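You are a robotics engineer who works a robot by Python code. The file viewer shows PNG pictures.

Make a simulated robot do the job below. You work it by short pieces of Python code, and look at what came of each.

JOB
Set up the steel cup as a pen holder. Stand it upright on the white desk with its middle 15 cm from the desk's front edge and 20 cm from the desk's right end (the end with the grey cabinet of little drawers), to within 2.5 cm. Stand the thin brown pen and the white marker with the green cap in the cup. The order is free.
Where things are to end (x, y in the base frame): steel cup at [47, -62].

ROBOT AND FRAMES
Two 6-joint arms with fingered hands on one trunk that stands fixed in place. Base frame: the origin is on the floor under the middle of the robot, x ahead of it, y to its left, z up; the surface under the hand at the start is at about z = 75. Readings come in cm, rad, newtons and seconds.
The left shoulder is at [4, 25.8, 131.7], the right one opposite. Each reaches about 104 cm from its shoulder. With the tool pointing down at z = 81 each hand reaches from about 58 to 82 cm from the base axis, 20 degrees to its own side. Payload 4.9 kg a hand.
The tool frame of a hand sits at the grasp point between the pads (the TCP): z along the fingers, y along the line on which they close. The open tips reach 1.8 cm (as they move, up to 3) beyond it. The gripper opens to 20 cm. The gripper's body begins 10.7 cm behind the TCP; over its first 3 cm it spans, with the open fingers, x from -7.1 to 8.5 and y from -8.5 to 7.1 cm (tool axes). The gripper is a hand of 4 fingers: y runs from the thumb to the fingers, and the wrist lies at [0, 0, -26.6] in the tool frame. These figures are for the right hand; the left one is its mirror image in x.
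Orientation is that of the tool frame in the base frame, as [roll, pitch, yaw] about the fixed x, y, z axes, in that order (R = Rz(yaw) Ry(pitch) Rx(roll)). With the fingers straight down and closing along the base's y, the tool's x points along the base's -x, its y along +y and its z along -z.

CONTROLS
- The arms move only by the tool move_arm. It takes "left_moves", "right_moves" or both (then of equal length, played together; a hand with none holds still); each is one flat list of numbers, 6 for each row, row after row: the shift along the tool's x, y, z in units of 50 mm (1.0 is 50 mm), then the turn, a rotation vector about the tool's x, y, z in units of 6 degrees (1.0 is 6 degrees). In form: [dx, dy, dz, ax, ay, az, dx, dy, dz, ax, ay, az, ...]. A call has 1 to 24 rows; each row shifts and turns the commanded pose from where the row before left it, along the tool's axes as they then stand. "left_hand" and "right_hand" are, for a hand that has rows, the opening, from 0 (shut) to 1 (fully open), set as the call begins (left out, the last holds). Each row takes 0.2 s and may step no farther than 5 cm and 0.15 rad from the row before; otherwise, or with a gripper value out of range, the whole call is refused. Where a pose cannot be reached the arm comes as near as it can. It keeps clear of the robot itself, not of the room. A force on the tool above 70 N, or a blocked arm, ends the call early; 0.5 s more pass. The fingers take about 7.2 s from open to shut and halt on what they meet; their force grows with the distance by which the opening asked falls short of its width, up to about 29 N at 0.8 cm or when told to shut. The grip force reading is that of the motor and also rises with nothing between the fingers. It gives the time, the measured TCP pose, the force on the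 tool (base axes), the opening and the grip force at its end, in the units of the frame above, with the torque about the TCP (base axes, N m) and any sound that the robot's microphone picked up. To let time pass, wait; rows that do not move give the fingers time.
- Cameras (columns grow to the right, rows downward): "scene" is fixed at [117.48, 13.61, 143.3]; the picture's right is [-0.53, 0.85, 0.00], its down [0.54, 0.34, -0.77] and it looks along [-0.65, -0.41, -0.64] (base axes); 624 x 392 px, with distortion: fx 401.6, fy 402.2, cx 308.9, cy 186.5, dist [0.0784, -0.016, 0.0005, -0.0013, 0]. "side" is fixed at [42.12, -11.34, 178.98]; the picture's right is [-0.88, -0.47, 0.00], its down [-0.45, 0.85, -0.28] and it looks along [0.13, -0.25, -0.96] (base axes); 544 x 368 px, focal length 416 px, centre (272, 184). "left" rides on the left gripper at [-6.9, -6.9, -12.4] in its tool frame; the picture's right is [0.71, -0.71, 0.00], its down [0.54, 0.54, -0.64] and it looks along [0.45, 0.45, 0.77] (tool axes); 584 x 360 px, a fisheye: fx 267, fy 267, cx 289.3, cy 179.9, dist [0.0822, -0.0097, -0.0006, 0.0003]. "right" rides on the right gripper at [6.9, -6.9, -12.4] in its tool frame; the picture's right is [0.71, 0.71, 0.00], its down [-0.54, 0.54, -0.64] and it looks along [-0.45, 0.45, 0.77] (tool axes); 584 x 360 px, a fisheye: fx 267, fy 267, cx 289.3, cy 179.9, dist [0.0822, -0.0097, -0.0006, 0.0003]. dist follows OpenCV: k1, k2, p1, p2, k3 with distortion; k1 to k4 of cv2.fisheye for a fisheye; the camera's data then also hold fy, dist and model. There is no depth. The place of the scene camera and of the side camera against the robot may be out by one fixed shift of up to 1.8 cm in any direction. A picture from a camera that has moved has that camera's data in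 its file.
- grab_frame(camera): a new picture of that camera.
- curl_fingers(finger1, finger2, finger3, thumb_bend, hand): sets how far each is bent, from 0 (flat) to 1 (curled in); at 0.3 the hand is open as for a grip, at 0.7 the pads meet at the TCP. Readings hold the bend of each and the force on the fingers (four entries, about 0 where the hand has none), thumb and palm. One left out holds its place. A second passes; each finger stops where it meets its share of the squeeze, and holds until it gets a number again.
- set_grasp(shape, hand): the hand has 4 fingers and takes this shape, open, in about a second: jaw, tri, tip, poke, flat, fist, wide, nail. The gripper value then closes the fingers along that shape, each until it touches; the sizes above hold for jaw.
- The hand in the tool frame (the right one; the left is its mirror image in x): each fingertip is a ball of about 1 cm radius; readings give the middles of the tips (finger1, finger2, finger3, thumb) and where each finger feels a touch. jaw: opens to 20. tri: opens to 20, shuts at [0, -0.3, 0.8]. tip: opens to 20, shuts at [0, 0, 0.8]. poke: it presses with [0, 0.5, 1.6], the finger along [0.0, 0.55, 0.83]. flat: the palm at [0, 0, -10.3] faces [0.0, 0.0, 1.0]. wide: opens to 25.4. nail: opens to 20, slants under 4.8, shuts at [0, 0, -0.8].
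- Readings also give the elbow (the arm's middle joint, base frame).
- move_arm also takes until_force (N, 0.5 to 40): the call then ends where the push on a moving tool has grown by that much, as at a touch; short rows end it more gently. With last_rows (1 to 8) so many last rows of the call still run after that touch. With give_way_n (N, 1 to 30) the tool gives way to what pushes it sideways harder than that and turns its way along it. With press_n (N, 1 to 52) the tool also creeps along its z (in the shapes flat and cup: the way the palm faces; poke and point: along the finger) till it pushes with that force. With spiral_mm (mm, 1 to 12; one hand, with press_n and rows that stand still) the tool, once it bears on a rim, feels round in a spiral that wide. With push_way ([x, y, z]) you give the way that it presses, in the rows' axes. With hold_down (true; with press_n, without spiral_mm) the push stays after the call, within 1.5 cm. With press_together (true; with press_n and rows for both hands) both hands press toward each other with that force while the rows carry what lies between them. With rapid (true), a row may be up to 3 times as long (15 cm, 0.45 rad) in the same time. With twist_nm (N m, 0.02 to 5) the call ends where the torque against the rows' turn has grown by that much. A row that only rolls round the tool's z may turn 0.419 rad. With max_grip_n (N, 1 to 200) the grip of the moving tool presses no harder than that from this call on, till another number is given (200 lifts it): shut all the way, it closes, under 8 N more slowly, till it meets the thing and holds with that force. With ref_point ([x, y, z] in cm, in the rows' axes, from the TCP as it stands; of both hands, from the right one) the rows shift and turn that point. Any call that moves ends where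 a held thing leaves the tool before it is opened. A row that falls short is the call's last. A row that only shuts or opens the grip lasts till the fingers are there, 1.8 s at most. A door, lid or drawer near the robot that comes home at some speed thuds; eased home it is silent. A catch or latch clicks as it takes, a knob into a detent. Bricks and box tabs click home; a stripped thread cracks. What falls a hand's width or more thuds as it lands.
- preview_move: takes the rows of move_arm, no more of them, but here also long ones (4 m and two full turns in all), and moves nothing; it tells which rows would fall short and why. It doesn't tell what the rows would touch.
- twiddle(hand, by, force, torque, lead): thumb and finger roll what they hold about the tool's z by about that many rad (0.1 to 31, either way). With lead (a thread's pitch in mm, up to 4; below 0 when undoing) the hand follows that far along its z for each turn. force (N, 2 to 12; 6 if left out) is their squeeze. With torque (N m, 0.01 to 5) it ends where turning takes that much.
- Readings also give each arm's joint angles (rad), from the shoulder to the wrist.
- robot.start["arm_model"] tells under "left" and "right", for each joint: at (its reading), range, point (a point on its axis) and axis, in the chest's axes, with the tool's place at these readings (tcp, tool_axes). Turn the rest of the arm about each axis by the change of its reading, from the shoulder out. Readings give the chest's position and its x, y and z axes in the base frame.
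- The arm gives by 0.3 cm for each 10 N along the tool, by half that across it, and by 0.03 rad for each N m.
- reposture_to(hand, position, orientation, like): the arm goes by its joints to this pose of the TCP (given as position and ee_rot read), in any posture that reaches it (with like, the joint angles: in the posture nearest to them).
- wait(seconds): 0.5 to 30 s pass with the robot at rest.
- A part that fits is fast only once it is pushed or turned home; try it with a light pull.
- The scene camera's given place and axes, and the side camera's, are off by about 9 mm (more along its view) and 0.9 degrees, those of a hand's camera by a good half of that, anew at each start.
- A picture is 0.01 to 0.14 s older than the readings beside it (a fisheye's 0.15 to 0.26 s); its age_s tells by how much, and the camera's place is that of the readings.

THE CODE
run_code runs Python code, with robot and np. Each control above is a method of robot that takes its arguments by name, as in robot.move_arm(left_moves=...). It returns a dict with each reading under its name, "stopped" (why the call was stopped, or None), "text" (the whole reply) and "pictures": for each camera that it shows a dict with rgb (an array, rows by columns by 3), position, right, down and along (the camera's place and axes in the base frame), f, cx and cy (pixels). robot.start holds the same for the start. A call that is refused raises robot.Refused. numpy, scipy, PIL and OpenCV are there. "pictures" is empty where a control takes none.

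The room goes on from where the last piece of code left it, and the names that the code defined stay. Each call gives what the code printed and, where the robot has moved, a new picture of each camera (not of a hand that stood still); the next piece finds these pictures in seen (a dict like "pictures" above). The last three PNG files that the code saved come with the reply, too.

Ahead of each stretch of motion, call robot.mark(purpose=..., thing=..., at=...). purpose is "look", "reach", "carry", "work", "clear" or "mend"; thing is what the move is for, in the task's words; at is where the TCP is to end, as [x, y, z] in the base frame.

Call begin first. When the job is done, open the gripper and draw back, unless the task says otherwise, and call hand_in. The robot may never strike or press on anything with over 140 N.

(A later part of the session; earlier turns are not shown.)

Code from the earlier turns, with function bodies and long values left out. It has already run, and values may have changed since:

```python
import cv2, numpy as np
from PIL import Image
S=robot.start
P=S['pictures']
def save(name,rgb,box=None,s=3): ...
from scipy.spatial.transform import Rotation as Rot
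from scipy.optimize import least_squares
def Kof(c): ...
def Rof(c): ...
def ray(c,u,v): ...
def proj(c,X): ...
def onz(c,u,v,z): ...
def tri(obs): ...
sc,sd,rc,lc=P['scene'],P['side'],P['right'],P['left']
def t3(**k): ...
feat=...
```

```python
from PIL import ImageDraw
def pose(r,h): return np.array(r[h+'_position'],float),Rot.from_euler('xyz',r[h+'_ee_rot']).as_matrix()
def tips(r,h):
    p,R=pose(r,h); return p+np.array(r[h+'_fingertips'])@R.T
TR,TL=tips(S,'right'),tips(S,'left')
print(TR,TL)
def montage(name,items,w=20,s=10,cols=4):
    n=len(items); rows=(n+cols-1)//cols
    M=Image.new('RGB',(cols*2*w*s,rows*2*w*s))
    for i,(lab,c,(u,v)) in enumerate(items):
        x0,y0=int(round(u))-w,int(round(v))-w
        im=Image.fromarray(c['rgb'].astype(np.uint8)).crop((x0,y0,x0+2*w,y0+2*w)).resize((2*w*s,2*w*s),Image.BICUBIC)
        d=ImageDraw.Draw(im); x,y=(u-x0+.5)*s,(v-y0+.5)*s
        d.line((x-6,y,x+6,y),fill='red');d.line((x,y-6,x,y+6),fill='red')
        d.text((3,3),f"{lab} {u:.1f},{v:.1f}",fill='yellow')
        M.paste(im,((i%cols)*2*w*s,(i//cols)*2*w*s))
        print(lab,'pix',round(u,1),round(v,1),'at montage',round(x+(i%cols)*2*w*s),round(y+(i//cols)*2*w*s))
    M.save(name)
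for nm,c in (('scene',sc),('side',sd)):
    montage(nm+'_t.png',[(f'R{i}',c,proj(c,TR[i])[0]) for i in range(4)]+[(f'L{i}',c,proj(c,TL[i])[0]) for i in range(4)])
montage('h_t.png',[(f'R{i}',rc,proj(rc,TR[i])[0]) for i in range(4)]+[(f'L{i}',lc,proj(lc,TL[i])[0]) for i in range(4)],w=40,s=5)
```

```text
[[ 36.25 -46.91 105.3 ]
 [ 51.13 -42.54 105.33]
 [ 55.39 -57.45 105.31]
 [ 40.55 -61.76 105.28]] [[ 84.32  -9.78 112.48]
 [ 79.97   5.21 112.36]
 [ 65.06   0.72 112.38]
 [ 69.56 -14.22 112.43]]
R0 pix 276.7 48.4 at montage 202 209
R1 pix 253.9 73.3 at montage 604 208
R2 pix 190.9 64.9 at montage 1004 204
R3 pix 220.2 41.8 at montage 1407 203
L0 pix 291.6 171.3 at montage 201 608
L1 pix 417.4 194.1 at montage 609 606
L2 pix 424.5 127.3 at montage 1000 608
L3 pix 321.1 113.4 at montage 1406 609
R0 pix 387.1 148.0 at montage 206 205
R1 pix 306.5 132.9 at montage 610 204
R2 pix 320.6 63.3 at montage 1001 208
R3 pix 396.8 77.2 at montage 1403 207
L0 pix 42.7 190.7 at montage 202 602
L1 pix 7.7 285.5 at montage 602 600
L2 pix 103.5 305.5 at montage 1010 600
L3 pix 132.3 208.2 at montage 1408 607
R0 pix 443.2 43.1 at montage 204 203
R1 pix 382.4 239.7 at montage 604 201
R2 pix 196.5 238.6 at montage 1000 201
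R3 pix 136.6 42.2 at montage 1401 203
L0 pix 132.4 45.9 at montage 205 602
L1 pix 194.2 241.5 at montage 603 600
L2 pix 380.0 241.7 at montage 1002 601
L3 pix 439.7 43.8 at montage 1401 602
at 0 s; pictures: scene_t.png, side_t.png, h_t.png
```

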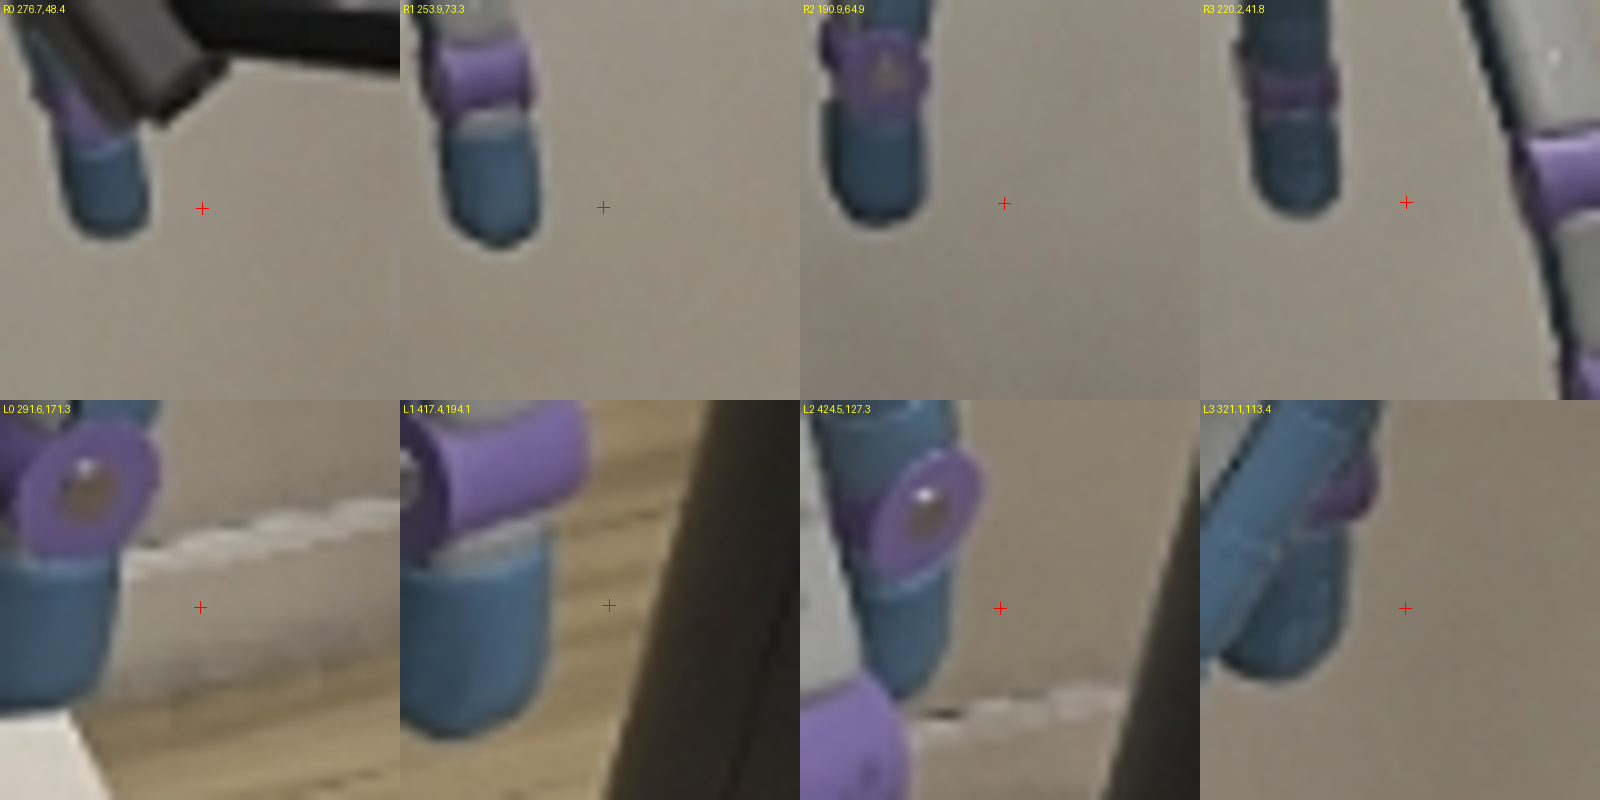

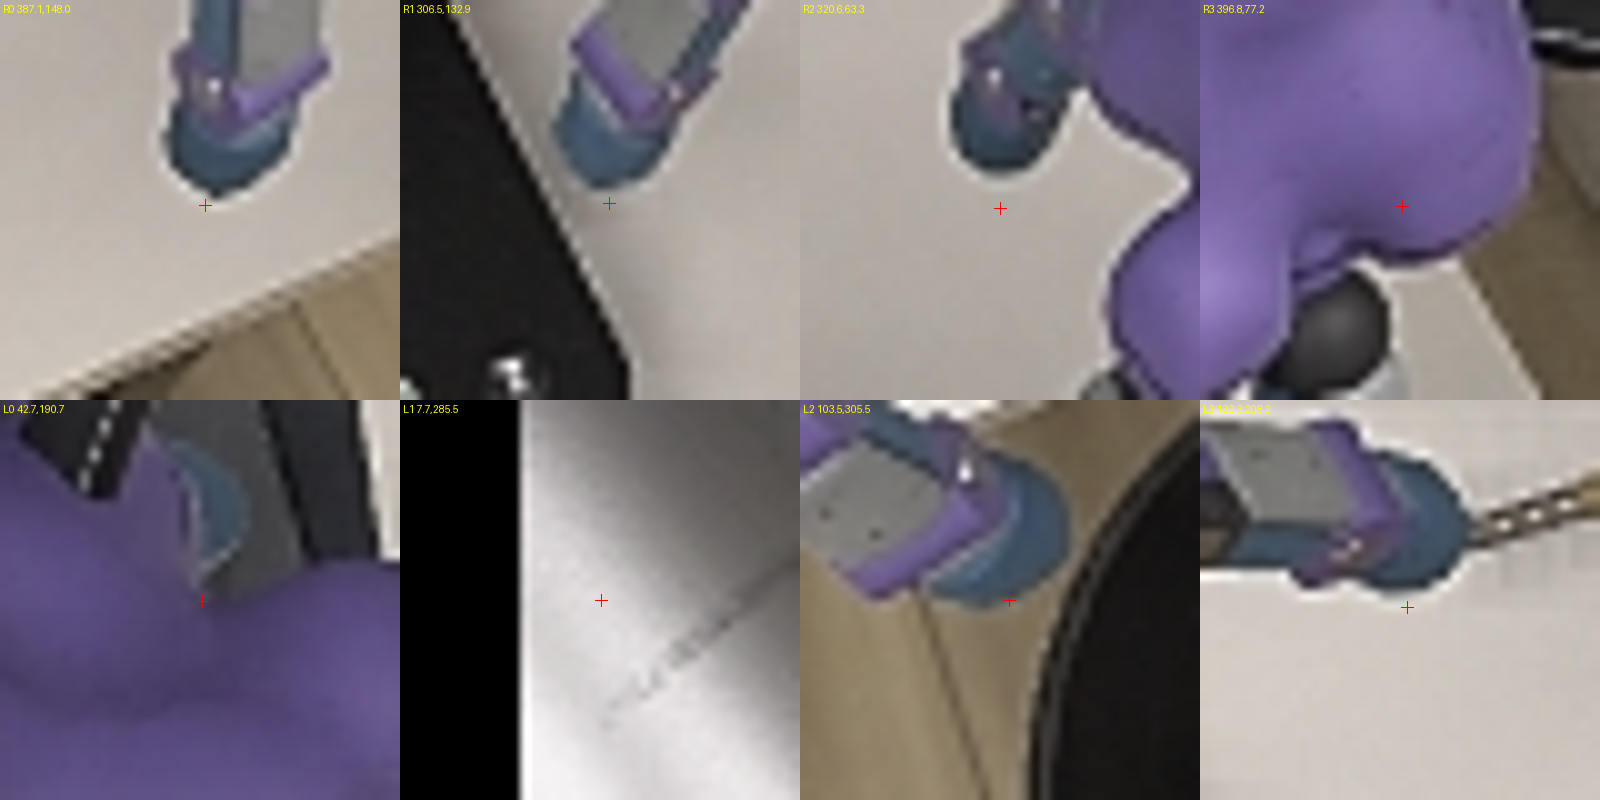

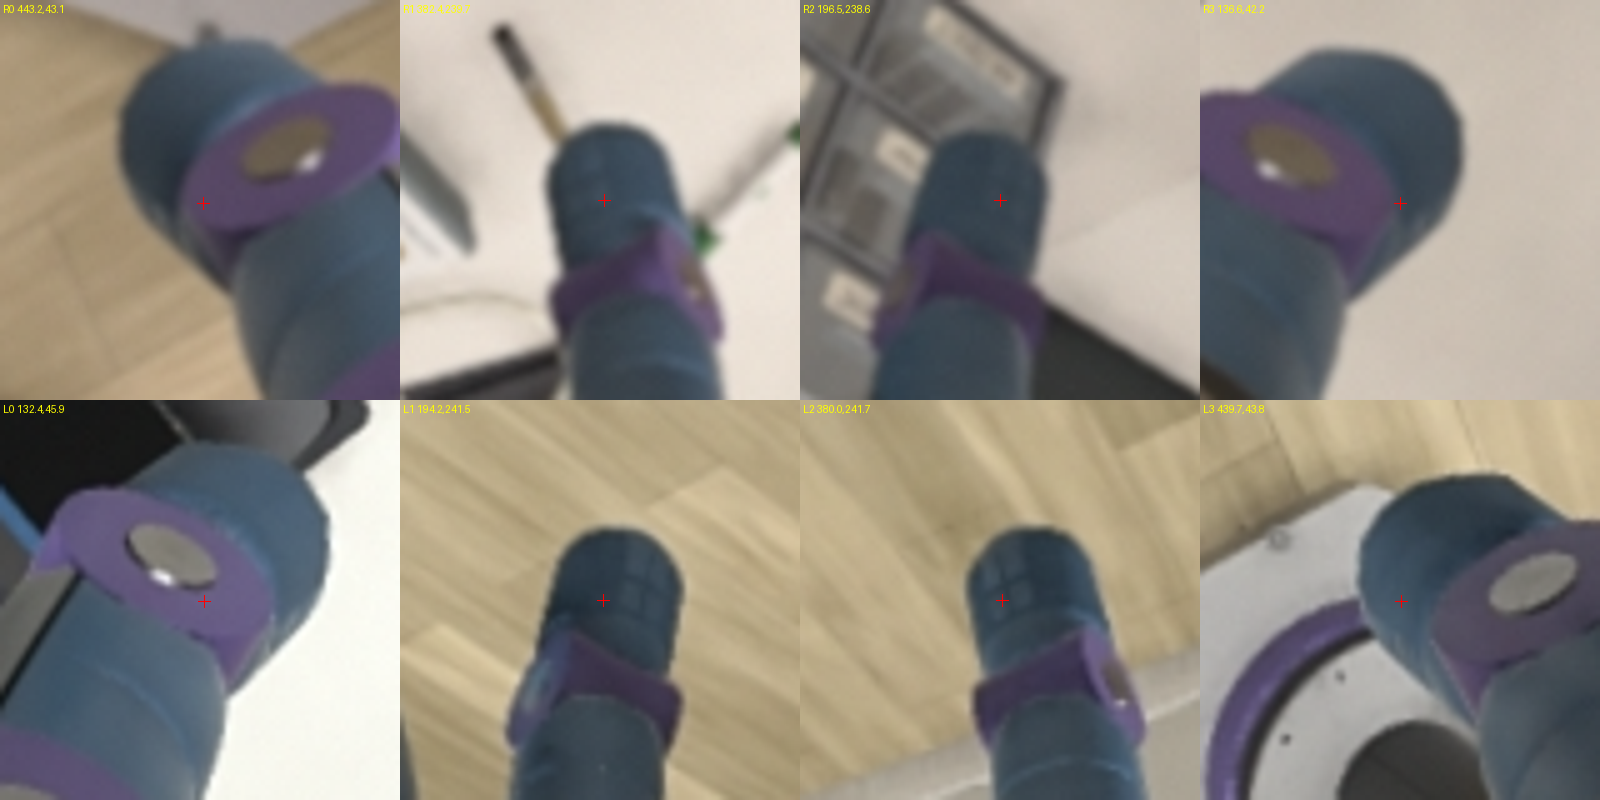

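```python
tipobs=[]
def addtip(cam,h,i,du,dv,sig):
    T=TR if h=='right' else TL
    u,v=proj(P[cam],T[i])[0]; tipobs.append((cam,h,i,u+du,v+dv,sig))
for i,d in enumerate([(-9.5,-1.1),(-10.9,-.6),(-12.7,-2.3),(-11,-2.8)]): addtip('scene','right',i,*d,.7)
for i,(u,v) in enumerate([(274.2,173.5),(401.6,198.3),(413,130.5),(308.5,114.3)]): tipobs.append(('scene','left',i,u,v,1.))
for i,d in enumerate([(2,-6.7),(.2,-6.9),(.2,-8.8)]): addtip('side','right',i,*d,.7)
for i,d in [(0,(-1.7,-9.2)),(2,(-1,-6.7)),(3,(-.6,-8.5))]: addtip('side','left',i,*d,.9)
for i,d in enumerate([(3.6,-12.6),(1.2,-3.6),(-2.8,-2.2),(-8.2,-11)]): addtip('right','right',i,*d,3 if i in(0,3) else 1.5)
for i,d in enumerate([(4.6,-11.8),(3.4,-2.4),(5.6,-2.6),(11.8,-5.4)]): addtip('left','left',i,*d,3 if i in(0,3) else 1.5)
F={k:{n:(u/3-.5,v/3-.5) for n,(u,v) in o.items()} for k,o in feat.items()}
F['rim']['scene']=(150+38.7-.5,140+26.0-.5);F['rim']['side']=(210+51.1-.5,80+30.4-.5)
F['d1']=dict(scene=(150+79.5-.5,140+40-.5),side=(210+77.2-.5,80+70.8-.5),right=(917/3-.5,349/3-.5))
F['d2']=dict(scene=(150+88.6-.5,140+38.2-.5),side=(210+81.1-.5,80+79.2-.5),right=(953/3-.5,326/3-.5))
F['d3']=dict(scene=(150+93.7-.5,140+52.6-.5),side=(210+59.3-.5,80+88.4-.5),right=(1006/3-.5,404/3-.5))
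F['d4']=dict(scene=(150+84.3-.5,140+54.7-.5),side=(210+55.5-.5,80+79.7-.5),right=(971/3-.5,424/3-.5))
F['tA']=dict(scene=(607/3-.5,735/3-.5),side=(522/3-.5,330/3-.5+0))
del F['tA']
F['tFR']=dict(scene=(607/3-.5,735/3-.5),side=(572/3-.5,441/3-.5),right=(975/3-.5,657/3-.5))
names=list(F); cams=['scene','side','right','left']
def adj(c,x):
    c2=dict(c); R=Rof(c); c2['position']=c['position']+R@x[:3]
    R2=R@Rot.from_rotvec(x[3:6]).as_matrix(); c2['right'],c2['down'],c2['along']=R2.T; return c2
X0=np.array([tri([(P[n],*uv) for n,uv in F[k].items()])[0] for k in names])
def res(x,verbose=False):
    C={n:adj(P[n],x[6*i:6*i+6]) for i,n in enumerate(cams)}
    dr,dz,zt=x[24:27]; X=x[27:].reshape(-1,3); r=[]
    for i,n in enumerate(cams):
        sp,sr=(1.1,.012) if i<2 else (.35,.006)
        r+=list(x[6*i:6*i+3]/sp)+list(x[6*i+3:6*i+6]/sr)
    r+=[dr/.4,dz/.4,(zt-75)/.4]
    for cam,h,i,u,v,s in tipobs:
        p,R=pose(S,h); t=np.array(S[h+'_fingertips'][i]); t=t+np.array([t[0]/11*dr,t[1]/11*dr,dz])
        e=proj(C[cam],p+R@t)[0]-(u,v); r+=list(e/s)
        if verbose: print(cam,h,i,e)
    for k,Xk in zip(names,X):
        for n,uv in F[k].items():
            e=proj(C[n],Xk)[0]-uv; r+=list(e/.6)
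            if verbose: print(k,n,e)
        if k in('corner','seam','cab'): r.append((Xk[2]-zt)/.15)
        if k.startswith('mark'): r.append((Xk[2]-zt-.9)/.2)
        if k.startswith('pen'): r.append((Xk[2]-zt-.5)/.2)
    return np.array(r)
sol=least_squares(res,np.r_[np.zeros(26),75,X0.ravel()],loss='soft_l1')
x=sol.x; res(x,True)
CAL={n:x[6*i:6*i+6] for i,n in enumerate(cams)}
for n in cams: print(n,CAL[n][:3],np.degrees(CAL[n][3:]))
print(x[24:27]); XF=dict(zip(names,x[27:].reshape(-1,3))); print(XF)
C0={n:adj(P[n],CAL[n]) for n in cams}
```

```text
scene right 0 [0.14 0.04]
scene right 1 [ 0.11 -0.15]
scene right 2 [0.06 0.  ]
scene right 3 [0.26 0.35]
scene left 0 [ 0.42 -0.21]
scene left 1 [0.71 0.25]
scene left 2 [-1.24 -0.49]
scene left 3 [-1.13 -0.35]
side right 0 [-0.06 -0.06]
side right 1 [-0.31 -0.34]
side right 2 [ 0.2  -0.09]
side left 0 [-0.71  0.19]
side left 2 [0.29 0.22]
side left 3 [ 0.5  -0.01]
right right 0 [-0.19  1.35]
right right 1 [ 0.17 -0.11]
right right 2 [-0.19 -0.87]
right right 3 [1.3  0.95]
left left 0 [-0.27  2.06]
left left 1 [-0.57 -0.05]
left left 2 [ 0.31 -0.04]
left left 3 [-1.46 -0.99]
rim scene [0.41 0.16]
rim side [0.14 0.15]
rim right [-0.36  0.26]
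pen_back scene [0.13 0.38]
pen_back side [ 0.63 -0.51]
pen_back right [0.27 0.22]
mark_end scene [-0.21  0.28]
mark_end side [-0.37 -0.  ]
mark_end right [ 0.28 -0.04]
mark_end left [ 0.52 -0.1 ]
mark_cap scene [-0.09 -0.04]
mark_cap side [0.37 0.03]
mark_cap left [-0.24  0.19]
corner scene [-0.16 -0.35]
corner side [-0.09  0.16]
red scene [0.14 0.19]
red side [ 0.28 -0.17]
red right [0.01 0.22]
btn scene [-0.11  0.09]
btn side [ 0.01 -0.32]
btn right [ 0.23 -0.09]
seam scene [-0.16 -0.55]
seam side [-0.26  0.53]
seam right [-0.18  0.02]
cab scene [-0.07  0.19]
cab side [ 0.26 -0.04]
cab right [ 0.12 -0.03]
d1 scene [-0.05 -0.05]
d1 side [-0.04  0.1 ]
d1 right [-0.03 -0.01]
d2 scene [0.16 0.04]
d2 side [ 0.05 -0.05]
d2 right [-0.06  0.05]
d3 scene [ 0.09 -0.02]
d3 side [-0.2  -0.27]
d3 right [ 0.08 -0.15]
d4 scene [-0.26 -0.14]
d4 side [-0.25  0.04]
d4 right [ 0.13 -0.19]
tFR scene [ 0.04 -0.25]
tFR side [-0.31  0.96]
tFR right [-0.76  0.  ]
scene [ 1.06 -0.44  0.35] [-0.16  1.03 -0.73]
side [-0.07  0.77  0.63] [-0.44  0.01 -0.08]
right [0.04 0.24 0.25] [-0.54  0.11  0.2 ]
left [-0.46  0.28  0.08] [-0.16  0.16 -0.09]
[ 0.18 -0.04 74.97]
{'rim': array([ 65.41, -49.4 ,  85.65]), 'pen_back': array([ 74.99, -25.79,  75.49]), 'mark_end': array([77.15, -5.51, 75.92]), 'mark_cap': array([90.99, -5.73, 75.87]), 'corner': array([ 23.18, -68.46,  74.94]), 'red': array([ 84.13, -36.15,  79.43]), 'btn': array([ 53.83, -47.37,  76.9 ]), 'seam': array([ 57.34, -24.08,  74.92]), 'cab': array([ 88.81, -60.19,  75.02]), 'd1': array([ 56.26, -46.15,  76.82]), 'd2': array([ 54.32, -44.63,  76.77]), 'd3': array([ 58.2 , -39.81,  76.79]), 'd4': array([ 60.14, -41.35,  76.8 ]), 'tFR': array([ 78.11, -34.58,  78.92])}
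at 0 s; pictures: none, as the robot has not moved
```

```python
def o3(n,u,v,z): return onz(C0[n],u/3-.5,v/3-.5,z)
print('front edge',o3('side',1307,415,75),o3('side',729,672,75),o3('side',185,912,75),o3('scene',1146,1172,75),o3('right',968,2,75))
print('right end',o3('scene',730,335,75),o3('scene',262,402,75),o3('side',1213,252,75))
c=XF['corner'][:2]; e=o3('side',185,912,75)[:2]-c; e/=np.linalg.norm(e); n=np.array([e[1],-e[0]])
print(e,n,'target',c+20*e+15*n)
print('pen',o3('scene',737,787,75.5),o3('scene',767,953,75.4),o3('side',555,561,75.5),o3('side',417,604,75.5))
print('marker',o3('scene',968,941,75.9),o3('scene',837,1135,75.9))
# cup overlay
def circ(c,r,z,n=60): a=np.linspace(0,2*np.pi,n); return np.c_[c[0]+r*np.cos(a),c[1]+r*np.sin(a),np.full(n,z)]
def over(c,curves,box,s=8):
    im=Image.fromarray(c['rgb'].astype(np.uint8)).crop(box); im=im.resize((im.width*s,im.height*s),Image.BICUBIC)
    d=ImageDraw.Draw(im)
    for cu in curves:
        for u,v in (proj(c,cu)+.5-box[:2])*s: d.ellipse((u-1,v-1,u+1,v+1),fill='red')
    return im
def hcat(name,ims):
    M=Image.new('RGB',(sum(i.width for i in ims),max(i.height for i in ims)));x=0
    for i in ims: M.paste(i,(x,0));x+=i.width
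    M.save(name)
def gam(c,g=.55):
    c=dict(c);c['rgb']=(255*(c['rgb']/255.)**g);return c
cu=[circ(XF['rim'],3.6,85.65),circ(XF['rim'],2.9,76.8)]
hcat('cup.png',[over(gam(C0['scene']),cu,(160,145,220,215),10),over(gam(C0['side']),cu,(232,85,292,155),10),over(gam(C0['right']),cu,(242,135,302,205),10)])
hcat('pens.png',[over(C0['scene'],[],(230,250,345,390),8),over(C0['side'],[],(75,170,200,270),8)])
```

```text
front edge [ 23.19 -68.48  75.  ] [ 57.34 -24.22  75.  ] [86.17 12.92 75.  ] [83.34  9.49 75.  ] [ 37.69 -49.35  75.  ]
right end [ 23.41 -68.2   75.  ] [ 60.76 -97.66  75.  ] [ 36.9  -79.52  75.  ]
[0.61 0.79] [ 0.79 -0.61] target [ 47.28 -61.83]
pen [ 74.86 -25.92  75.5 ] [ 84.17 -16.    75.4 ] [ 75.06 -25.59  75.5 ] [ 83.41 -16.89  75.5 ]
marker [76.94 -5.58 75.9 ] [91.15 -5.65 75.9 ]
at 0 s; pictures: cup.png, pens.png
```

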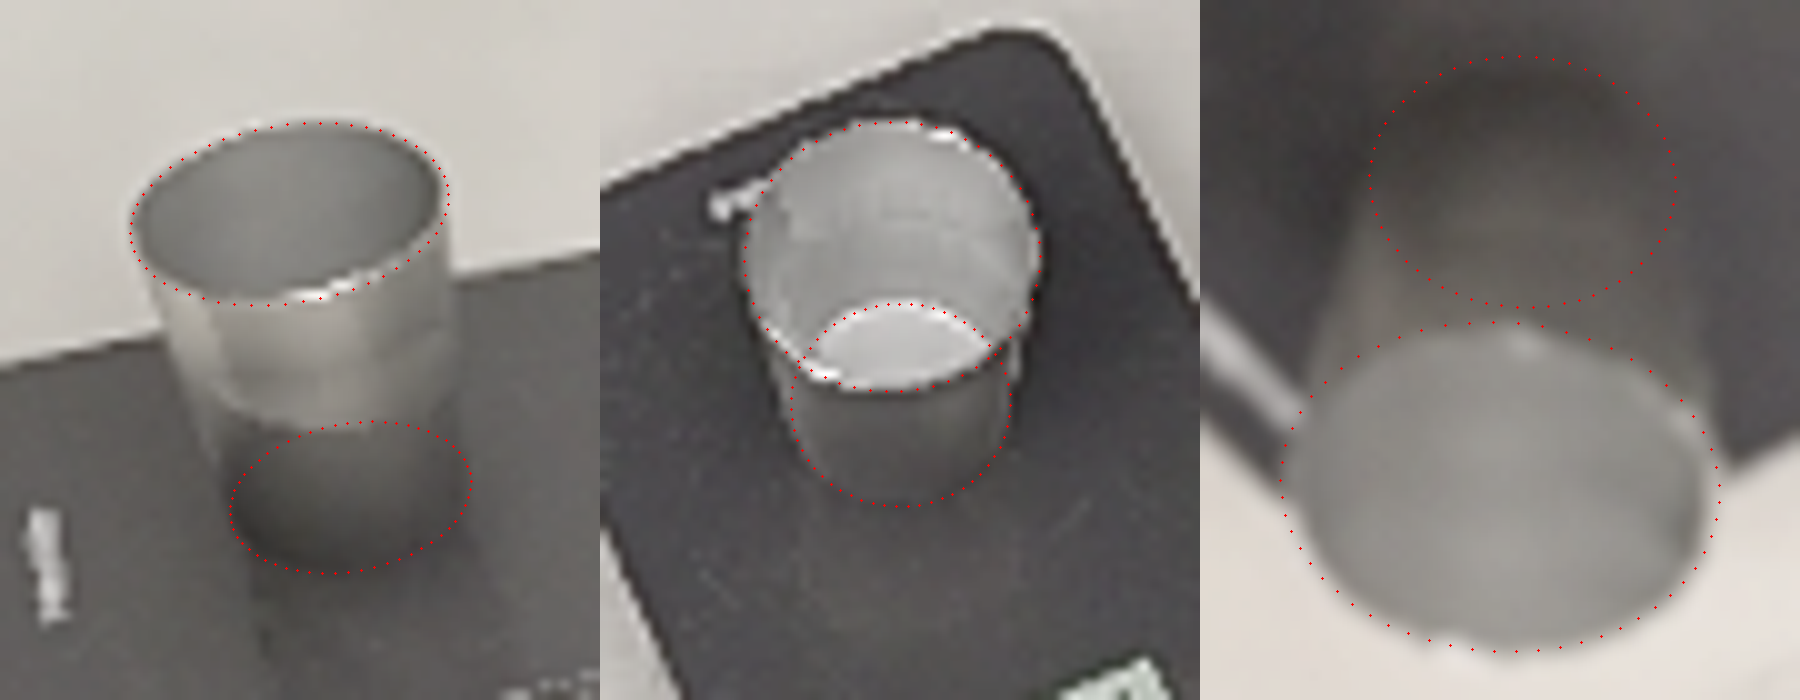

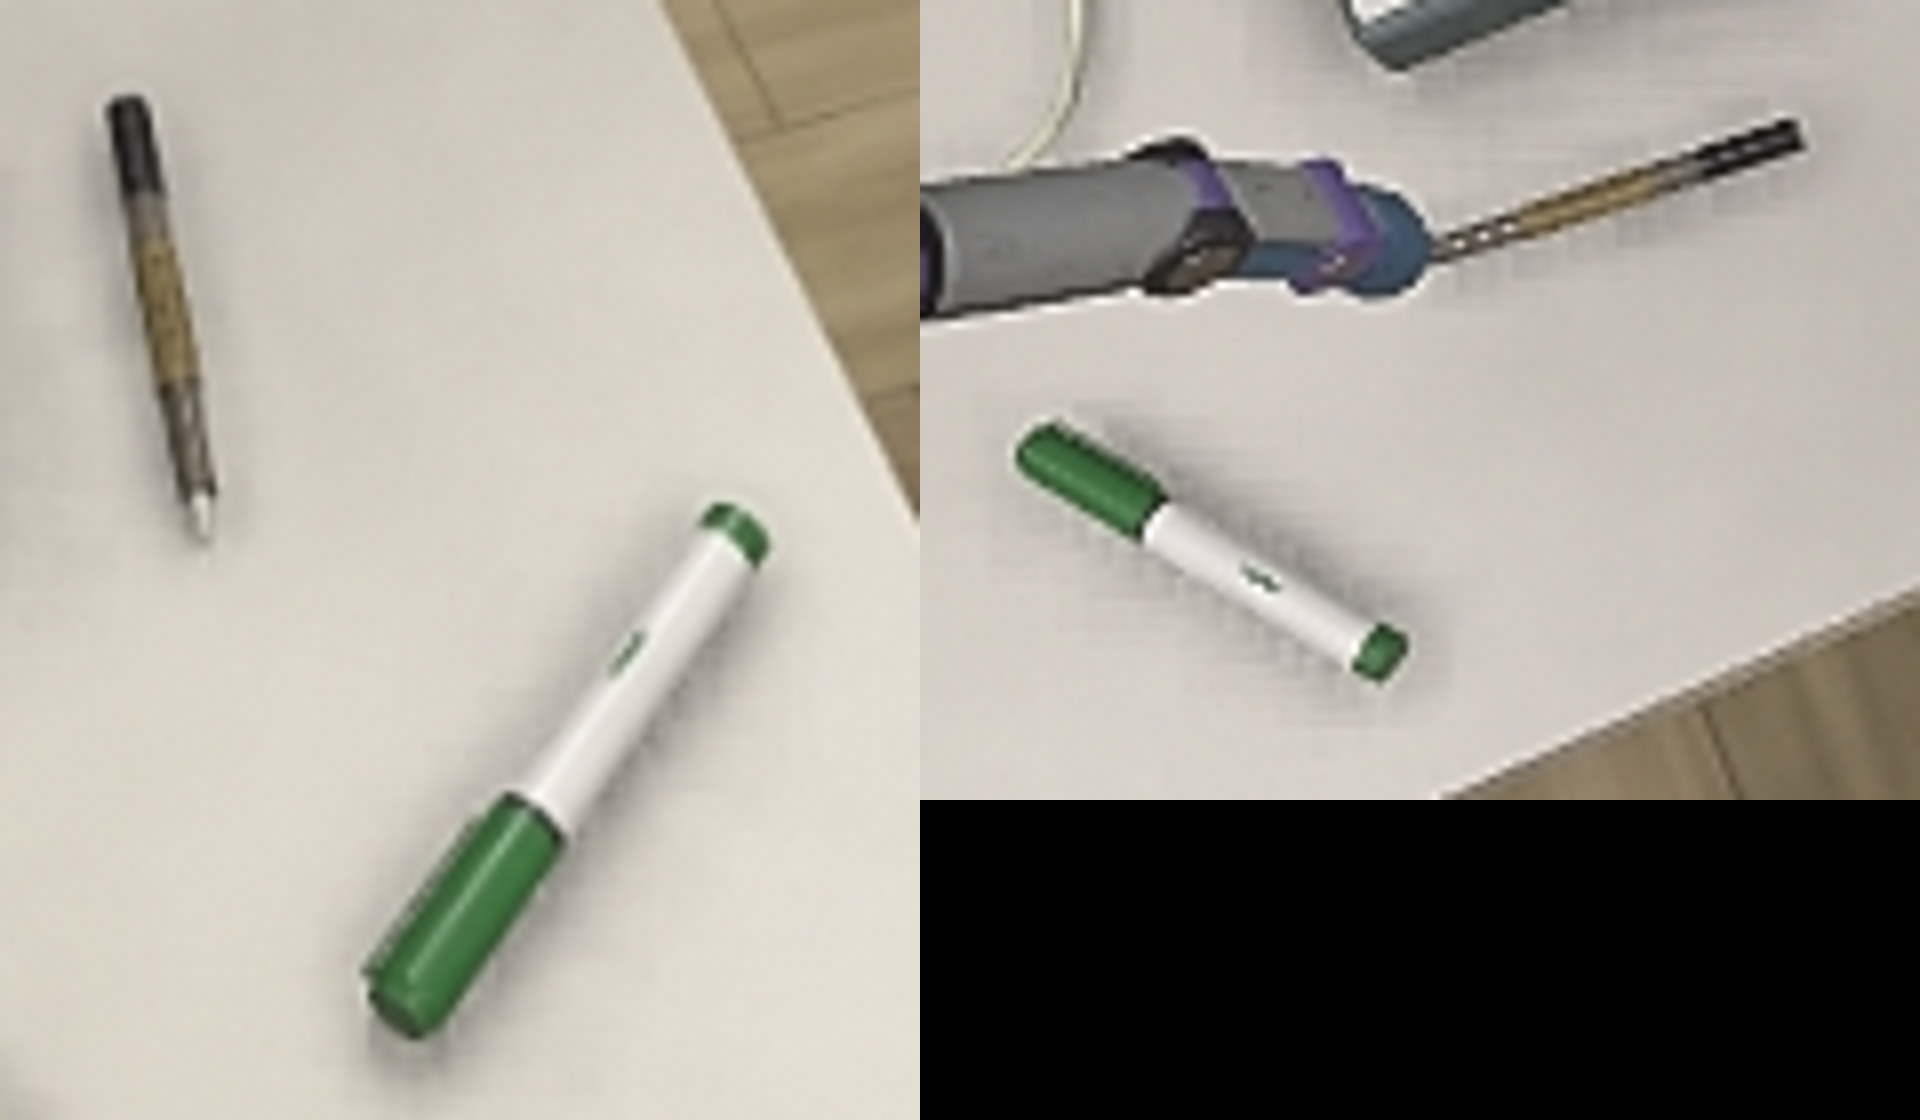

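```python
from scipy.interpolate import PchipInterpolator, CubicSpline
from scipy.spatial.transform import Slerp
AM=S['arm_model']; CH=np.array(S['chest position'])
def fk(q,h='right'):
    m=AM[h]; R=np.eye(3); t=np.zeros(3); pts=[]
    for i in range(7):
        p=np.array(m['point'][i]); a=np.array(m['axis'][i]); pts.append(R@p+t+CH)
        if np.linalg.norm(a)<.5: continue
        Ri=Rot.from_rotvec(a/np.linalg.norm(a)*(q[i]-m['at'][i])).as_matrix()
        t=R@(p-Ri@p)+t; R=R@Ri
    return R@np.array(m['tcp'])+t+CH, R@np.array(m['tool_axes']).T, np.array(pts)
IDX=[0,1,3,4,5,6]
def ik(p,R,q0,h='right'):
    rg=np.array(AM[h]['range'])[IDX]
    def f(x):
        q=np.zeros(7);q[IDX]=x; pp,RR,_=fk(q,h)
        return np.r_[pp-p,30*Rot.from_matrix(RR@R.T).as_rotvec()]
    s=least_squares(f,np.clip(np.array(q0)[IDX],rg[:,0]+1e-4,rg[:,1]-1e-4),bounds=(rg[:,0],rg[:,1]),max_nfev=60)
    q=np.zeros(7);q[IDX]=s.x; return q,np.linalg.norm(s.fun)
def rows_of(p0,R0,poses):
    out=[]
    for p,R in poses:
        d=R0.T@(p-p0); w=Rot.from_matrix(R0.T@R).as_rotvec()
        assert np.linalg.norm(d)<5 and np.linalg.norm(w)<.15,(np.linalg.norm(d),np.linalg.norm(w))
        out+=list(d/5)+list(np.degrees(w)/6); p0,R0=p,R
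    return [float(v) for v in out]
def bez(ctrl,t):
    c=np.array(ctrl,float)
    while len(c)>1: c=c[:-1]*(1-t)+c[1:]*t
    return c[0]
def ease(n,a=.25,b=.3):
    t=(np.arange(n)+.5)/n; v=np.minimum(1,np.minimum(t/a if a else 1,(1-t)/b if b else 1)); return np.cumsum(v)/v.sum()
def curve(ctrl,R0,R1,n,rot=(0,1),a=.25,b=.3):
    ts=np.linspace(0,1,200); pts=np.array([bez(ctrl,t) for t in ts]); L=np.r_[0,np.cumsum(np.linalg.norm(np.diff(pts,axis=0),axis=1))]
    sl=Slerp([0,1],Rot.from_matrix([R0,R1])); out=[]
    for s in ease(n,a,b):
        t=np.interp(s*L[-1],L,ts); out.append((bez(ctrl,t),sl(np.clip((s-rot[0])/(rot[1]-rot[0]),0,1)).as_matrix()))
    return out
def show(r):
    for k in ['stopped','time']+['right_'+a for a in ['position','ee_rot','contact_force','wrist_torque','width','grasp_force','shape','bend','finger forces','fingertips','joint angles']]: print(k,r.get(k))
p0,R0=pose(S,'right'); q0=S['right_joint angles']
Rd=Rot.from_euler('xyz',[np.pi,0,2.638]).as_matrix()
cup0=np.array([65.4,-49.4]); tgt=np.array([47.15,-61.9])
for p in ([*cup0,83.3],[*tgt,81.5]): print(ik(np.array(p),Rd,q0))
path1=curve([p0,[*cup0,103],[*cup0,97],[*cup0,89.5]],R0,Rd,12)
print(robot.preview_move(right_moves=rows_of(p0,R0,path1))['text'])
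# finger geometry from the scene picture (left finger1, plane y=0 in the tool frame)
pl,Rl=pose(S,'left')
for nm,uv,yy in [('base',(940,232),0),('mid',(871,387),1.4),('dist',(842,479),1.3),('tip',(824,522),0)]:
    o,d=ray(C0['scene'],uv[0]/3-.5,uv[1]/3-.5); o=Rl.T@(o-pl); d=Rl.T@d; print(nm,o+d*(yy-o[1])/d[1])
```

```text
(array([ 0.32,  0.68,  0.  ,  1.36, -2.86,  1.84,  1.37]), np.float64(10.009581609349501))
(array([ 0.02,  0.98,  0.  ,  1.5 , -2.77,  1.88,  1.41]), np.float64(2.932574308029958e-14))
right hand would fall short: row 7, 8, 9, 10 (row 7: joint 2 at its end (1 is at the shoulder); short by 3.3 cm and 0.0 rad; another posture of the arm reaches the last pose)
right fingertips at the last pose, as now bent (base frame): [[55.8, -44.1, 88.7], [70.6, -39.8, 88.7], [74.9, -54.6, 88.7], [60.1, -59.0, 88.7]]
base [ -6.06   0.   -11.  ]
mid [-9.7   1.4  -6.16]
dist [-10.96   1.3   -2.25]
tip [-11.21   0.     0.7 ]
at 0 s; pictures: scene, side
```

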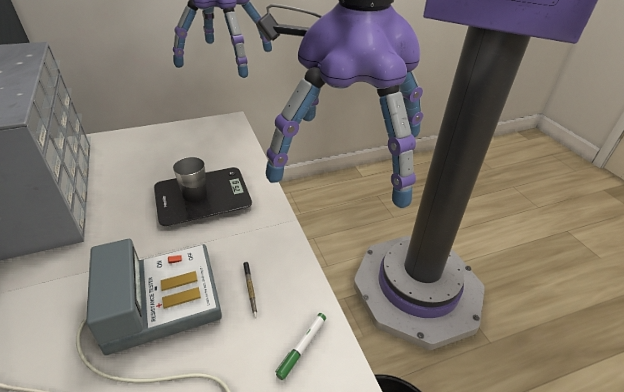

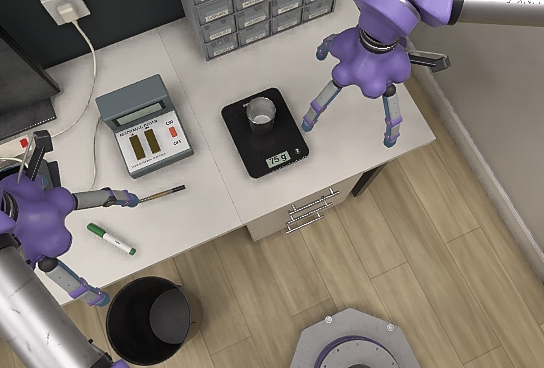

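```python
import time
m=AM['right']; AX=[np.array(a)/max(np.linalg.norm(a),1e-9) for a in m['axis']]; PT=np.array(m['point']); AT=np.array(m['at']); RG=np.array(m['range'])
def rod(a,t):
    K=np.array([[0,-a[2],a[1]],[a[2],0,-a[0]],[-a[1],a[0],0]]); return np.eye(3)+np.sin(t)*K+(1-np.cos(t))*K@K
def allik(p,R,n=40,seed=0):
    rs=np.random.RandomState(seed); out=[]
    for _ in range(n):
        q,e=ik(np.array(p,float),R,rs.uniform(RG[:,0],RG[:,1]))
        if e<.05 and not any(np.abs(q-o).max()<.05 for o in out): out.append(q)
    return out
t=time.time()
for nm,p in [('start',p0),('above',[*cup0,90]),('cup',[*cup0,83.3]),('tgt',[*tgt,81.5]),('tgt up',[*tgt,90])]:
    print(nm)
    for q in allik(p,Rd): print('  ',q,fk(q)[2][3])
print(time.time()-t)
print(fk(np.zeros(7)))
```

```text
start
   [-0.06  1.71  0.    1.93 -2.    1.76  1.89] [  7.58 -62.88 136.65]
   [ 0.11  1.43  0.    1.93  2.22 -2.14  0.03] [  7.83 -62.88 126.77]
   [-0.06  1.71  0.    1.93  2.22 -1.76 -0.17] [  7.59 -62.88 136.66]
above
   [0.66 0.44 0.   1.19 2.58 2.42 0.99] [ 27.36 -41.86 107.07]
   [ 0.66  0.44  0.    1.19  1.29 -2.42 -0.31] [ 27.36 -41.86 107.07]
cup
   [0.62 0.41 0.   1.1  2.71 2.18 1.12] [ 26.6  -40.91 105.79]
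   [ 0.62  0.41  0.    1.1   1.1  -2.18 -0.49] [ 26.6  -40.91 105.79]
tgt
   [ 0.02  0.98  0.    1.5  -2.77  1.88  1.41] [  7.64 -56.83 110.76]
   [ 0.02  0.98  0.    1.5   1.58 -1.88 -0.53] [  7.64 -56.83 110.77]
   [-1.02  2.17  0.    1.5   2.43 -0.69 -0.99] [ 23.49 -56.84 139.83]
   [-1.02  2.17  0.    1.5  -1.07  0.69  1.79] [ 23.49 -56.84 139.83]
tgt up
   [ 0.    1.17  0.    1.61 -2.59  1.93  1.48] [  7.26 -60.35 117.19]
   [ 0.    1.17  0.    1.61  1.8  -1.93 -0.4 ] [  7.26 -60.35 117.2 ]
   [-0.67  1.97  0.    1.61  2.21 -1.03 -0.74] [ 15.51 -60.35 140.87]
   [-0.67  1.97  0.    1.61 -1.48  1.03  1.85] [ 15.51 -60.35 140.87]
3.8675036430358887
(array([  3.97, -25.94,  27.94]), array([[-0.,  1., -0.],
       [ 1.,  0., -0.],
       [-0., -0., -1.]]), array([[  3.98, -18.29, 131.62],
       [  3.98, -25.93, 131.62],
       [  3.98, -25.93, 120.42],
       [  7.25, -25.93,  94.3 ],
       [  3.97, -25.93,  81.57],
       [  3.97, -25.93,  54.51],
       [  3.97, -25.93,  49.01]]))
at 0 s; pictures: none, as the robot has not moved
```

```python
Z=np.array([0,0,1.])
def Rpl(psi,a,s=-1,roll=0):
    psi,a=np.radians([psi,a]); h=np.array([np.cos(psi),np.sin(psi),0])
    z=np.sin(a)*h-np.cos(a)*Z; u=np.cos(a)*h+np.sin(a)*Z; x=s*u
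    return rod(h,np.radians(roll))@np.array([x,np.cross(z,x),z]).T
penA,penB=np.array([75.0,-25.75]),np.array([84.2,-16.0]); pd=(penB-penA)/np.linalg.norm(penB-penA); ppsi=np.degrees(np.arctan2(pd[1],pd[0]))
print(ppsi,np.linalg.norm(penB-penA))
for a,ro in [(0,0),(3,0),(3,-3),(3,-6),(6,0),(6,-6),(10,0),(0,-8)]:
    R=Rpl(ppsi,a,-1,ro); print('pen',a,ro,R[:,2])
    for q in allik([*(penA+2*pd),75.3],R,20): print('  ',q)
for a in (20,30,40):
    print('marker',a)
    for q in allik([80,-5.6,75.6],Rpl(-.5,a),20): print('  ',q,fk(q)[2][3],fk(q)[2][5])
for a in (-65,-35):
  for psi in (50,70,90,110,130,150):
    h=np.array([np.cos(np.radians(psi)),np.sin(np.radians(psi))]); print('place',a,psi)
    for q in allik([*(tgt-3*h),88],Rpl(psi,a),20): print('  ',q,fk(q)[2][3],fk(q)[2][5])
print('wall',o3('side',1300,290,0),o3('side',1630,880,0),o3('scene',900,540,0),o3('scene',1612,382,0))
```

```text
46.66247148675628 13.405316109663362
pen 0 0 [ 0.  0. -1.]
pen 3 0 [ 0.04  0.04 -1.  ]
   [ 1.09 -0.01  0.    0.17  2.76  1.45  0.34]
   [ 1.09 -0.01  0.    0.17  0.45 -1.45 -1.97]
pen 3 -3 [ 0.07  0.   -1.  ]
   [ 0.93 -0.02  0.    0.47  2.66  1.58  0.31]
   [ 0.93 -0.02  0.    0.47  0.46 -1.58 -1.9 ]
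pen 3 -6 [ 0.11 -0.03 -0.99]
   [ 0.86 -0.04  0.    0.6   2.6   1.6   0.31]
   [ 0.86 -0.04  0.    0.6   0.42 -1.6  -1.88]
pen 6 0 [ 0.07  0.08 -0.99]
   [0.93 0.01 0.   0.46 2.76 1.58 0.27]
   [ 0.93  0.01  0.    0.46  0.55 -1.58 -1.94]
pen 6 -6 [ 0.15  0.   -0.99]
   [ 0.8  -0.02  0.    0.69  2.65  1.6   0.29]
   [ 0.8  -0.02  0.    0.69  0.46 -1.6  -1.9 ]
pen 10 0 [ 0.12  0.13 -0.98]
   [0.85 0.02 0.   0.61 2.82 1.6  0.24]
   [ 0.85  0.02  0.    0.61  0.62 -1.6  -1.95]
pen 0 -8 [ 0.1  -0.1  -0.99]
   [ 0.88 -0.06  0.    0.55  2.53  1.59  0.35]
   [ 0.88 -0.06  0.    0.55  0.33 -1.59 -1.84]
marker 20
   [ 0.89 -0.28  0.    0.46  2.53  1.22  1.53] [ 33.89 -15.68 111.53] [ 70.91  -5.52 100.57]
   [ 0.89 -0.28  0.    0.46  0.06 -1.22 -0.94] [ 33.89 -15.69 111.53] [ 70.91  -5.52 100.57]
marker 30
   [ 0.66 -0.31  0.    0.78  2.46  1.13  1.54] [ 28.51 -14.68 105.63] [66.71 -5.48 98.61]
   [ 0.66 -0.31  0.    0.78 -0.07 -1.13 -0.99] [ 28.5  -14.68 105.63] [66.71 -5.48 98.61]
marker 40
   [ 0.52 -0.33  0.    0.93  2.43  0.93  1.61] [ 24.49 -13.94 102.66] [62.92 -5.45 95.95]
   [ 0.52 -0.33  0.    0.93 -0.22 -0.93 -1.04] [ 24.49 -13.94 102.66] [62.92 -5.45 95.95]
place -65 50
place -65 70
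   [ 0.21  0.36  0.    1.45  1.43  2.42 -0.89] [ 14.55 -39.25  98.24] [ 54.36 -42.09  99.23]
   [ 0.21  0.36  0.    1.45  0.14 -2.42 -2.18] [ 14.55 -39.25  98.24] [ 54.36 -42.09  99.23]
place -65 90
   [ 0.    0.43  0.    1.69 -0.02 -2.05 -2.53] [  7.26 -41.52  97.71] [ 47.15 -40.82  99.23]
   [ 0.    0.43  0.    1.69  1.75  2.05 -0.77] [  7.26 -41.51  97.71] [ 47.15 -40.82  99.23]
place -65 110
   [-0.22  0.6   0.    1.87 -0.02 -1.7  -2.72] [  0.35 -47.   100.86] [ 39.94 -42.09  99.23]
   [-0.22  0.6   0.    1.87  2.08  1.7  -0.62] [  0.35 -47.   100.86] [ 39.94 -42.09  99.23]
place -65 130
   [-0.48  0.92  0.    1.97  0.   -1.35 -2.71] [ -3.53 -55.63 110.06] [ 33.6  -45.75  99.23]
   [-0.48  0.92  0.    1.97  2.38  1.35 -0.33] [ -3.54 -55.63 110.06] [ 33.6  -45.75  99.23]
place -65 150
place -35 50
   [-1.1   2.5   0.    1.47  2.32 -1.18 -1.79] [ 32.15 -48.24 142.21] [ 55.02 -52.52 109.77]
   [-1.1   2.5   0.    1.47 -1.47  1.18  0.71] [ 32.15 -48.24 142.21] [ 55.02 -52.52 109.77]
place -35 70
   [-1.03  2.44  0.    1.63 -1.77  1.08  0.71] [ 30.17 -49.88 143.61] [ 51.34 -50.4  109.77]
   [ 0.16  0.7   0.    1.63  2.19  2.58 -0.85] [ 11.85 -49.88 103.91] [ 51.34 -50.4  109.77]
   [-1.03  2.44  0.    1.63  1.95 -1.08 -1.86] [ 30.17 -49.88 143.61] [ 51.34 -50.4  109.77]
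   [ 0.16  0.7   0.    1.63  1.14 -2.58 -1.89] [ 11.85 -49.88 103.91] [ 51.34 -50.4  109.77]
place -35 90
   [-0.95  2.33  0.    1.77 -2.14  1.03  0.66] [ 26.68 -53.1  143.87] [ 47.15 -49.66 109.77]
   [ 0.01  0.82  0.    1.77  1.   -2.22 -2.32] [  7.55 -53.1  106.08] [ 47.15 -49.66 109.77]
   [-0.95  2.33  0.    1.77  1.56 -1.03 -1.93] [ 26.68 -53.1  143.87] [ 47.15 -49.66 109.77]
   [ 0.01  0.82  0.    1.77  2.56  2.22 -0.76] [  7.55 -53.1  106.07] [ 47.15 -49.66 109.77]
place -35 110
   [-0.85  2.11  0.    1.88 -2.5   1.04  0.46] [ 20.5  -57.94 141.9 ] [ 42.96 -50.4  109.77]
   [-0.18  1.03  0.    1.88  0.97 -1.82 -2.63] [  3.83 -57.94 112.16] [ 42.96 -50.4  109.77]
   [-0.85  2.11  0.    1.87  1.2  -1.04 -2.13] [ 20.51 -57.94 141.9 ] [ 42.96 -50.4  109.77]
place -35 130
place -35 150
wall [  18.46 -129.71    0.  ] [-55.67 -66.85   0.  ] [-35.08 -82.36   0.  ] [-172.01   21.79    0.  ]
at 0 s; pictures: none, as the robot has not moved
```

```python
o,d=ray(C0['scene'],78/3-.5,377/3-.5); cabc=XF['cab']; tt=((cabc[:2]-o[:2])@d[:2])/(d[:2]@d[:2]); print('cab top',o+tt*d, 'far', o3('scene',270,437,75))
E=np.r_[e,0];N=np.r_[n,0]
def handpts(p,R,w=11):
    L=[[w,0,.8],[0,w,.8],[-w,0,.8],[0,-w,.8],[8,-8,-12.4],[0,0,-13]]
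    return p+np.array(L)@R.T
for pz in ([*cup0,92],[*cup0,96],[62,-50,96],[58,-51,98]):
    qs=[q for q in allik(pz,Rd,30) if q[5]<0]
    for q1 in qs:
        print(pz,q1)
        for s in np.linspace(0,1,9):
            p,R,pts=fk(np.array(q0)*(1-s)+q1*s); hp=handpts(p,R)
            a=np.array(pz)-p0; dev=np.linalg.norm(p-p0-a*np.clip((p-p0)@a/(a@a),0,1))
            print('   ',p,R[:,2],'dev %.1f cab %.1f'%(dev,((cabc-hp)@N).min()))
```

```text
cab top [ 88.67 -60.13 104.38] far [ 64.3  -91.62  75.  ]
[np.float64(65.4), np.float64(-49.4), 92] [ 0.68  0.45  0.    1.22  1.35 -2.5  -0.25]
    [ 45.76 -52.21 106.11] [ 0. -0. -1.] dev 0.1 cab 28.1
    [ 57.9  -44.81 110.95] [ 0.43  0.41 -0.8 ] dev 12.8 cab 24.2
    [ 68.46 -44.36 123.25] [ 0.79  0.54 -0.29] dev 28.0 cab 17.9
    [ 74.26 -54.41 134.05] [0.95 0.23 0.19] dev 39.4 cab 7.1
    [ 75.31 -69.2  133.9 ] [ 0.91 -0.29  0.28] dev 43.6 cab -0.2
    [ 73.9  -78.03 121.81] [ 0.76 -0.65 -0.07] dev 39.9 cab -0.9
    [ 71.61 -74.69 105.88] [ 0.54 -0.61 -0.58] dev 28.9 cab -1.6
    [ 68.53 -62.44  95.15] [ 0.27 -0.29 -0.92] dev 13.8 cab 5.5
    [ 65.4 -49.4  92. ] [ 0. -0. -1.] dev 0.0 cab 14.2
[np.float64(65.4), np.float64(-49.4), 96] [ 0.72  0.46  0.    1.25  1.5  -2.67 -0.1 ]
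    [ 45.76 -52.21 106.11] [ 0. -0. -1.] dev 0.1 cab 28.1
    [ 58.27 -44.36 111.6 ] [ 0.44  0.42 -0.79] dev 12.5 cab 24.1
    [ 68.83 -44.1  125.  ] [ 0.81  0.54 -0.25] dev 28.1 cab 17.7
    [ 74.17 -54.99 136.25] [0.95 0.2  0.24] dev 40.0 cab 7.1
    [ 74.76 -70.18 135.39] [ 0.89 -0.35  0.28] dev 43.8 cab 0.1
    [ 73.23 -78.09 122.51] [ 0.73 -0.67 -0.13] dev 38.9 cab -1.1
    [ 70.94 -73.37 107.06] [ 0.51 -0.57 -0.64] dev 26.8 cab -1.0
    [ 67.86 -60.98  97.93] [ 0.25 -0.24 -0.94] dev 12.0 cab 7.0
    [ 65.4 -49.4  96. ] [ 0. -0. -1.] dev 0.0 cab 14.2
[62, -50, 96] [ 0.62  0.53  0.    1.39  1.68 -2.77  0.04]
    [ 45.76 -52.21 106.11] [ 0. -0. -1.] dev 0.1 cab 28.1
    [ 57.78 -43.28 111.37] [ 0.43  0.44 -0.79] dev 13.4 cab 25.1
    [ 68.11 -42.2  124.75] [ 0.79  0.56 -0.25] dev 29.0 cab 19.1
    [ 73.62 -52.79 135.76] [0.95 0.22 0.22] dev 39.9 cab 9.2
    [ 74.4  -67.77 134.4 ] [ 0.91 -0.33  0.24] dev 42.5 cab 2.2
    [ 72.47 -75.32 121.3 ] [ 0.75 -0.63 -0.18] dev 36.6 cab 0.9
    [ 69.03 -70.66 106.34] [ 0.52 -0.52 -0.68] dev 24.1 cab 2.0
    [ 64.71 -59.52  97.92] [ 0.23 -0.21 -0.95] dev 10.1 cab 10.3
    [ 62. -50.  96.] [ 0. -0. -1.] dev 0.0 cab 16.6
[58, -51, 98] [-0.79  2.5   0.    1.54  2.77 -0.94 -0.85]
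    [ 45.76 -52.21 106.11] [ 0. -0. -1.] dev 0.1 cab 28.1
    [ 47.74 -43.36 107.26] [ 0.04  0.39 -0.92] dev 8.9 cab 33.2
    [ 53.43 -37.3  111.74] [ 0.22  0.65 -0.72] dev 17.1 cab 33.0
    [ 62.04 -36.94 116.43] [ 0.5   0.69 -0.52] dev 22.8 cab 26.2
    [ 70.26 -42.49 117.99] [ 0.75  0.49 -0.44] dev 24.9 cab 16.5
    [ 74.22 -50.87 115.01] [ 0.84  0.16 -0.52] dev 23.5 cab 8.8
    [ 72.16 -57.23 108.71] [ 0.69 -0.11 -0.72] dev 18.8 cab 6.0
    [ 65.54 -57.61 102.03] [ 0.36 -0.17 -0.92] dev 10.8 cab 9.6
    [ 58. -51.  98.] [ 0. -0. -1.] dev 0.0 cab 19.1
at 0 s; pictures: none, as the robot has not moved
```

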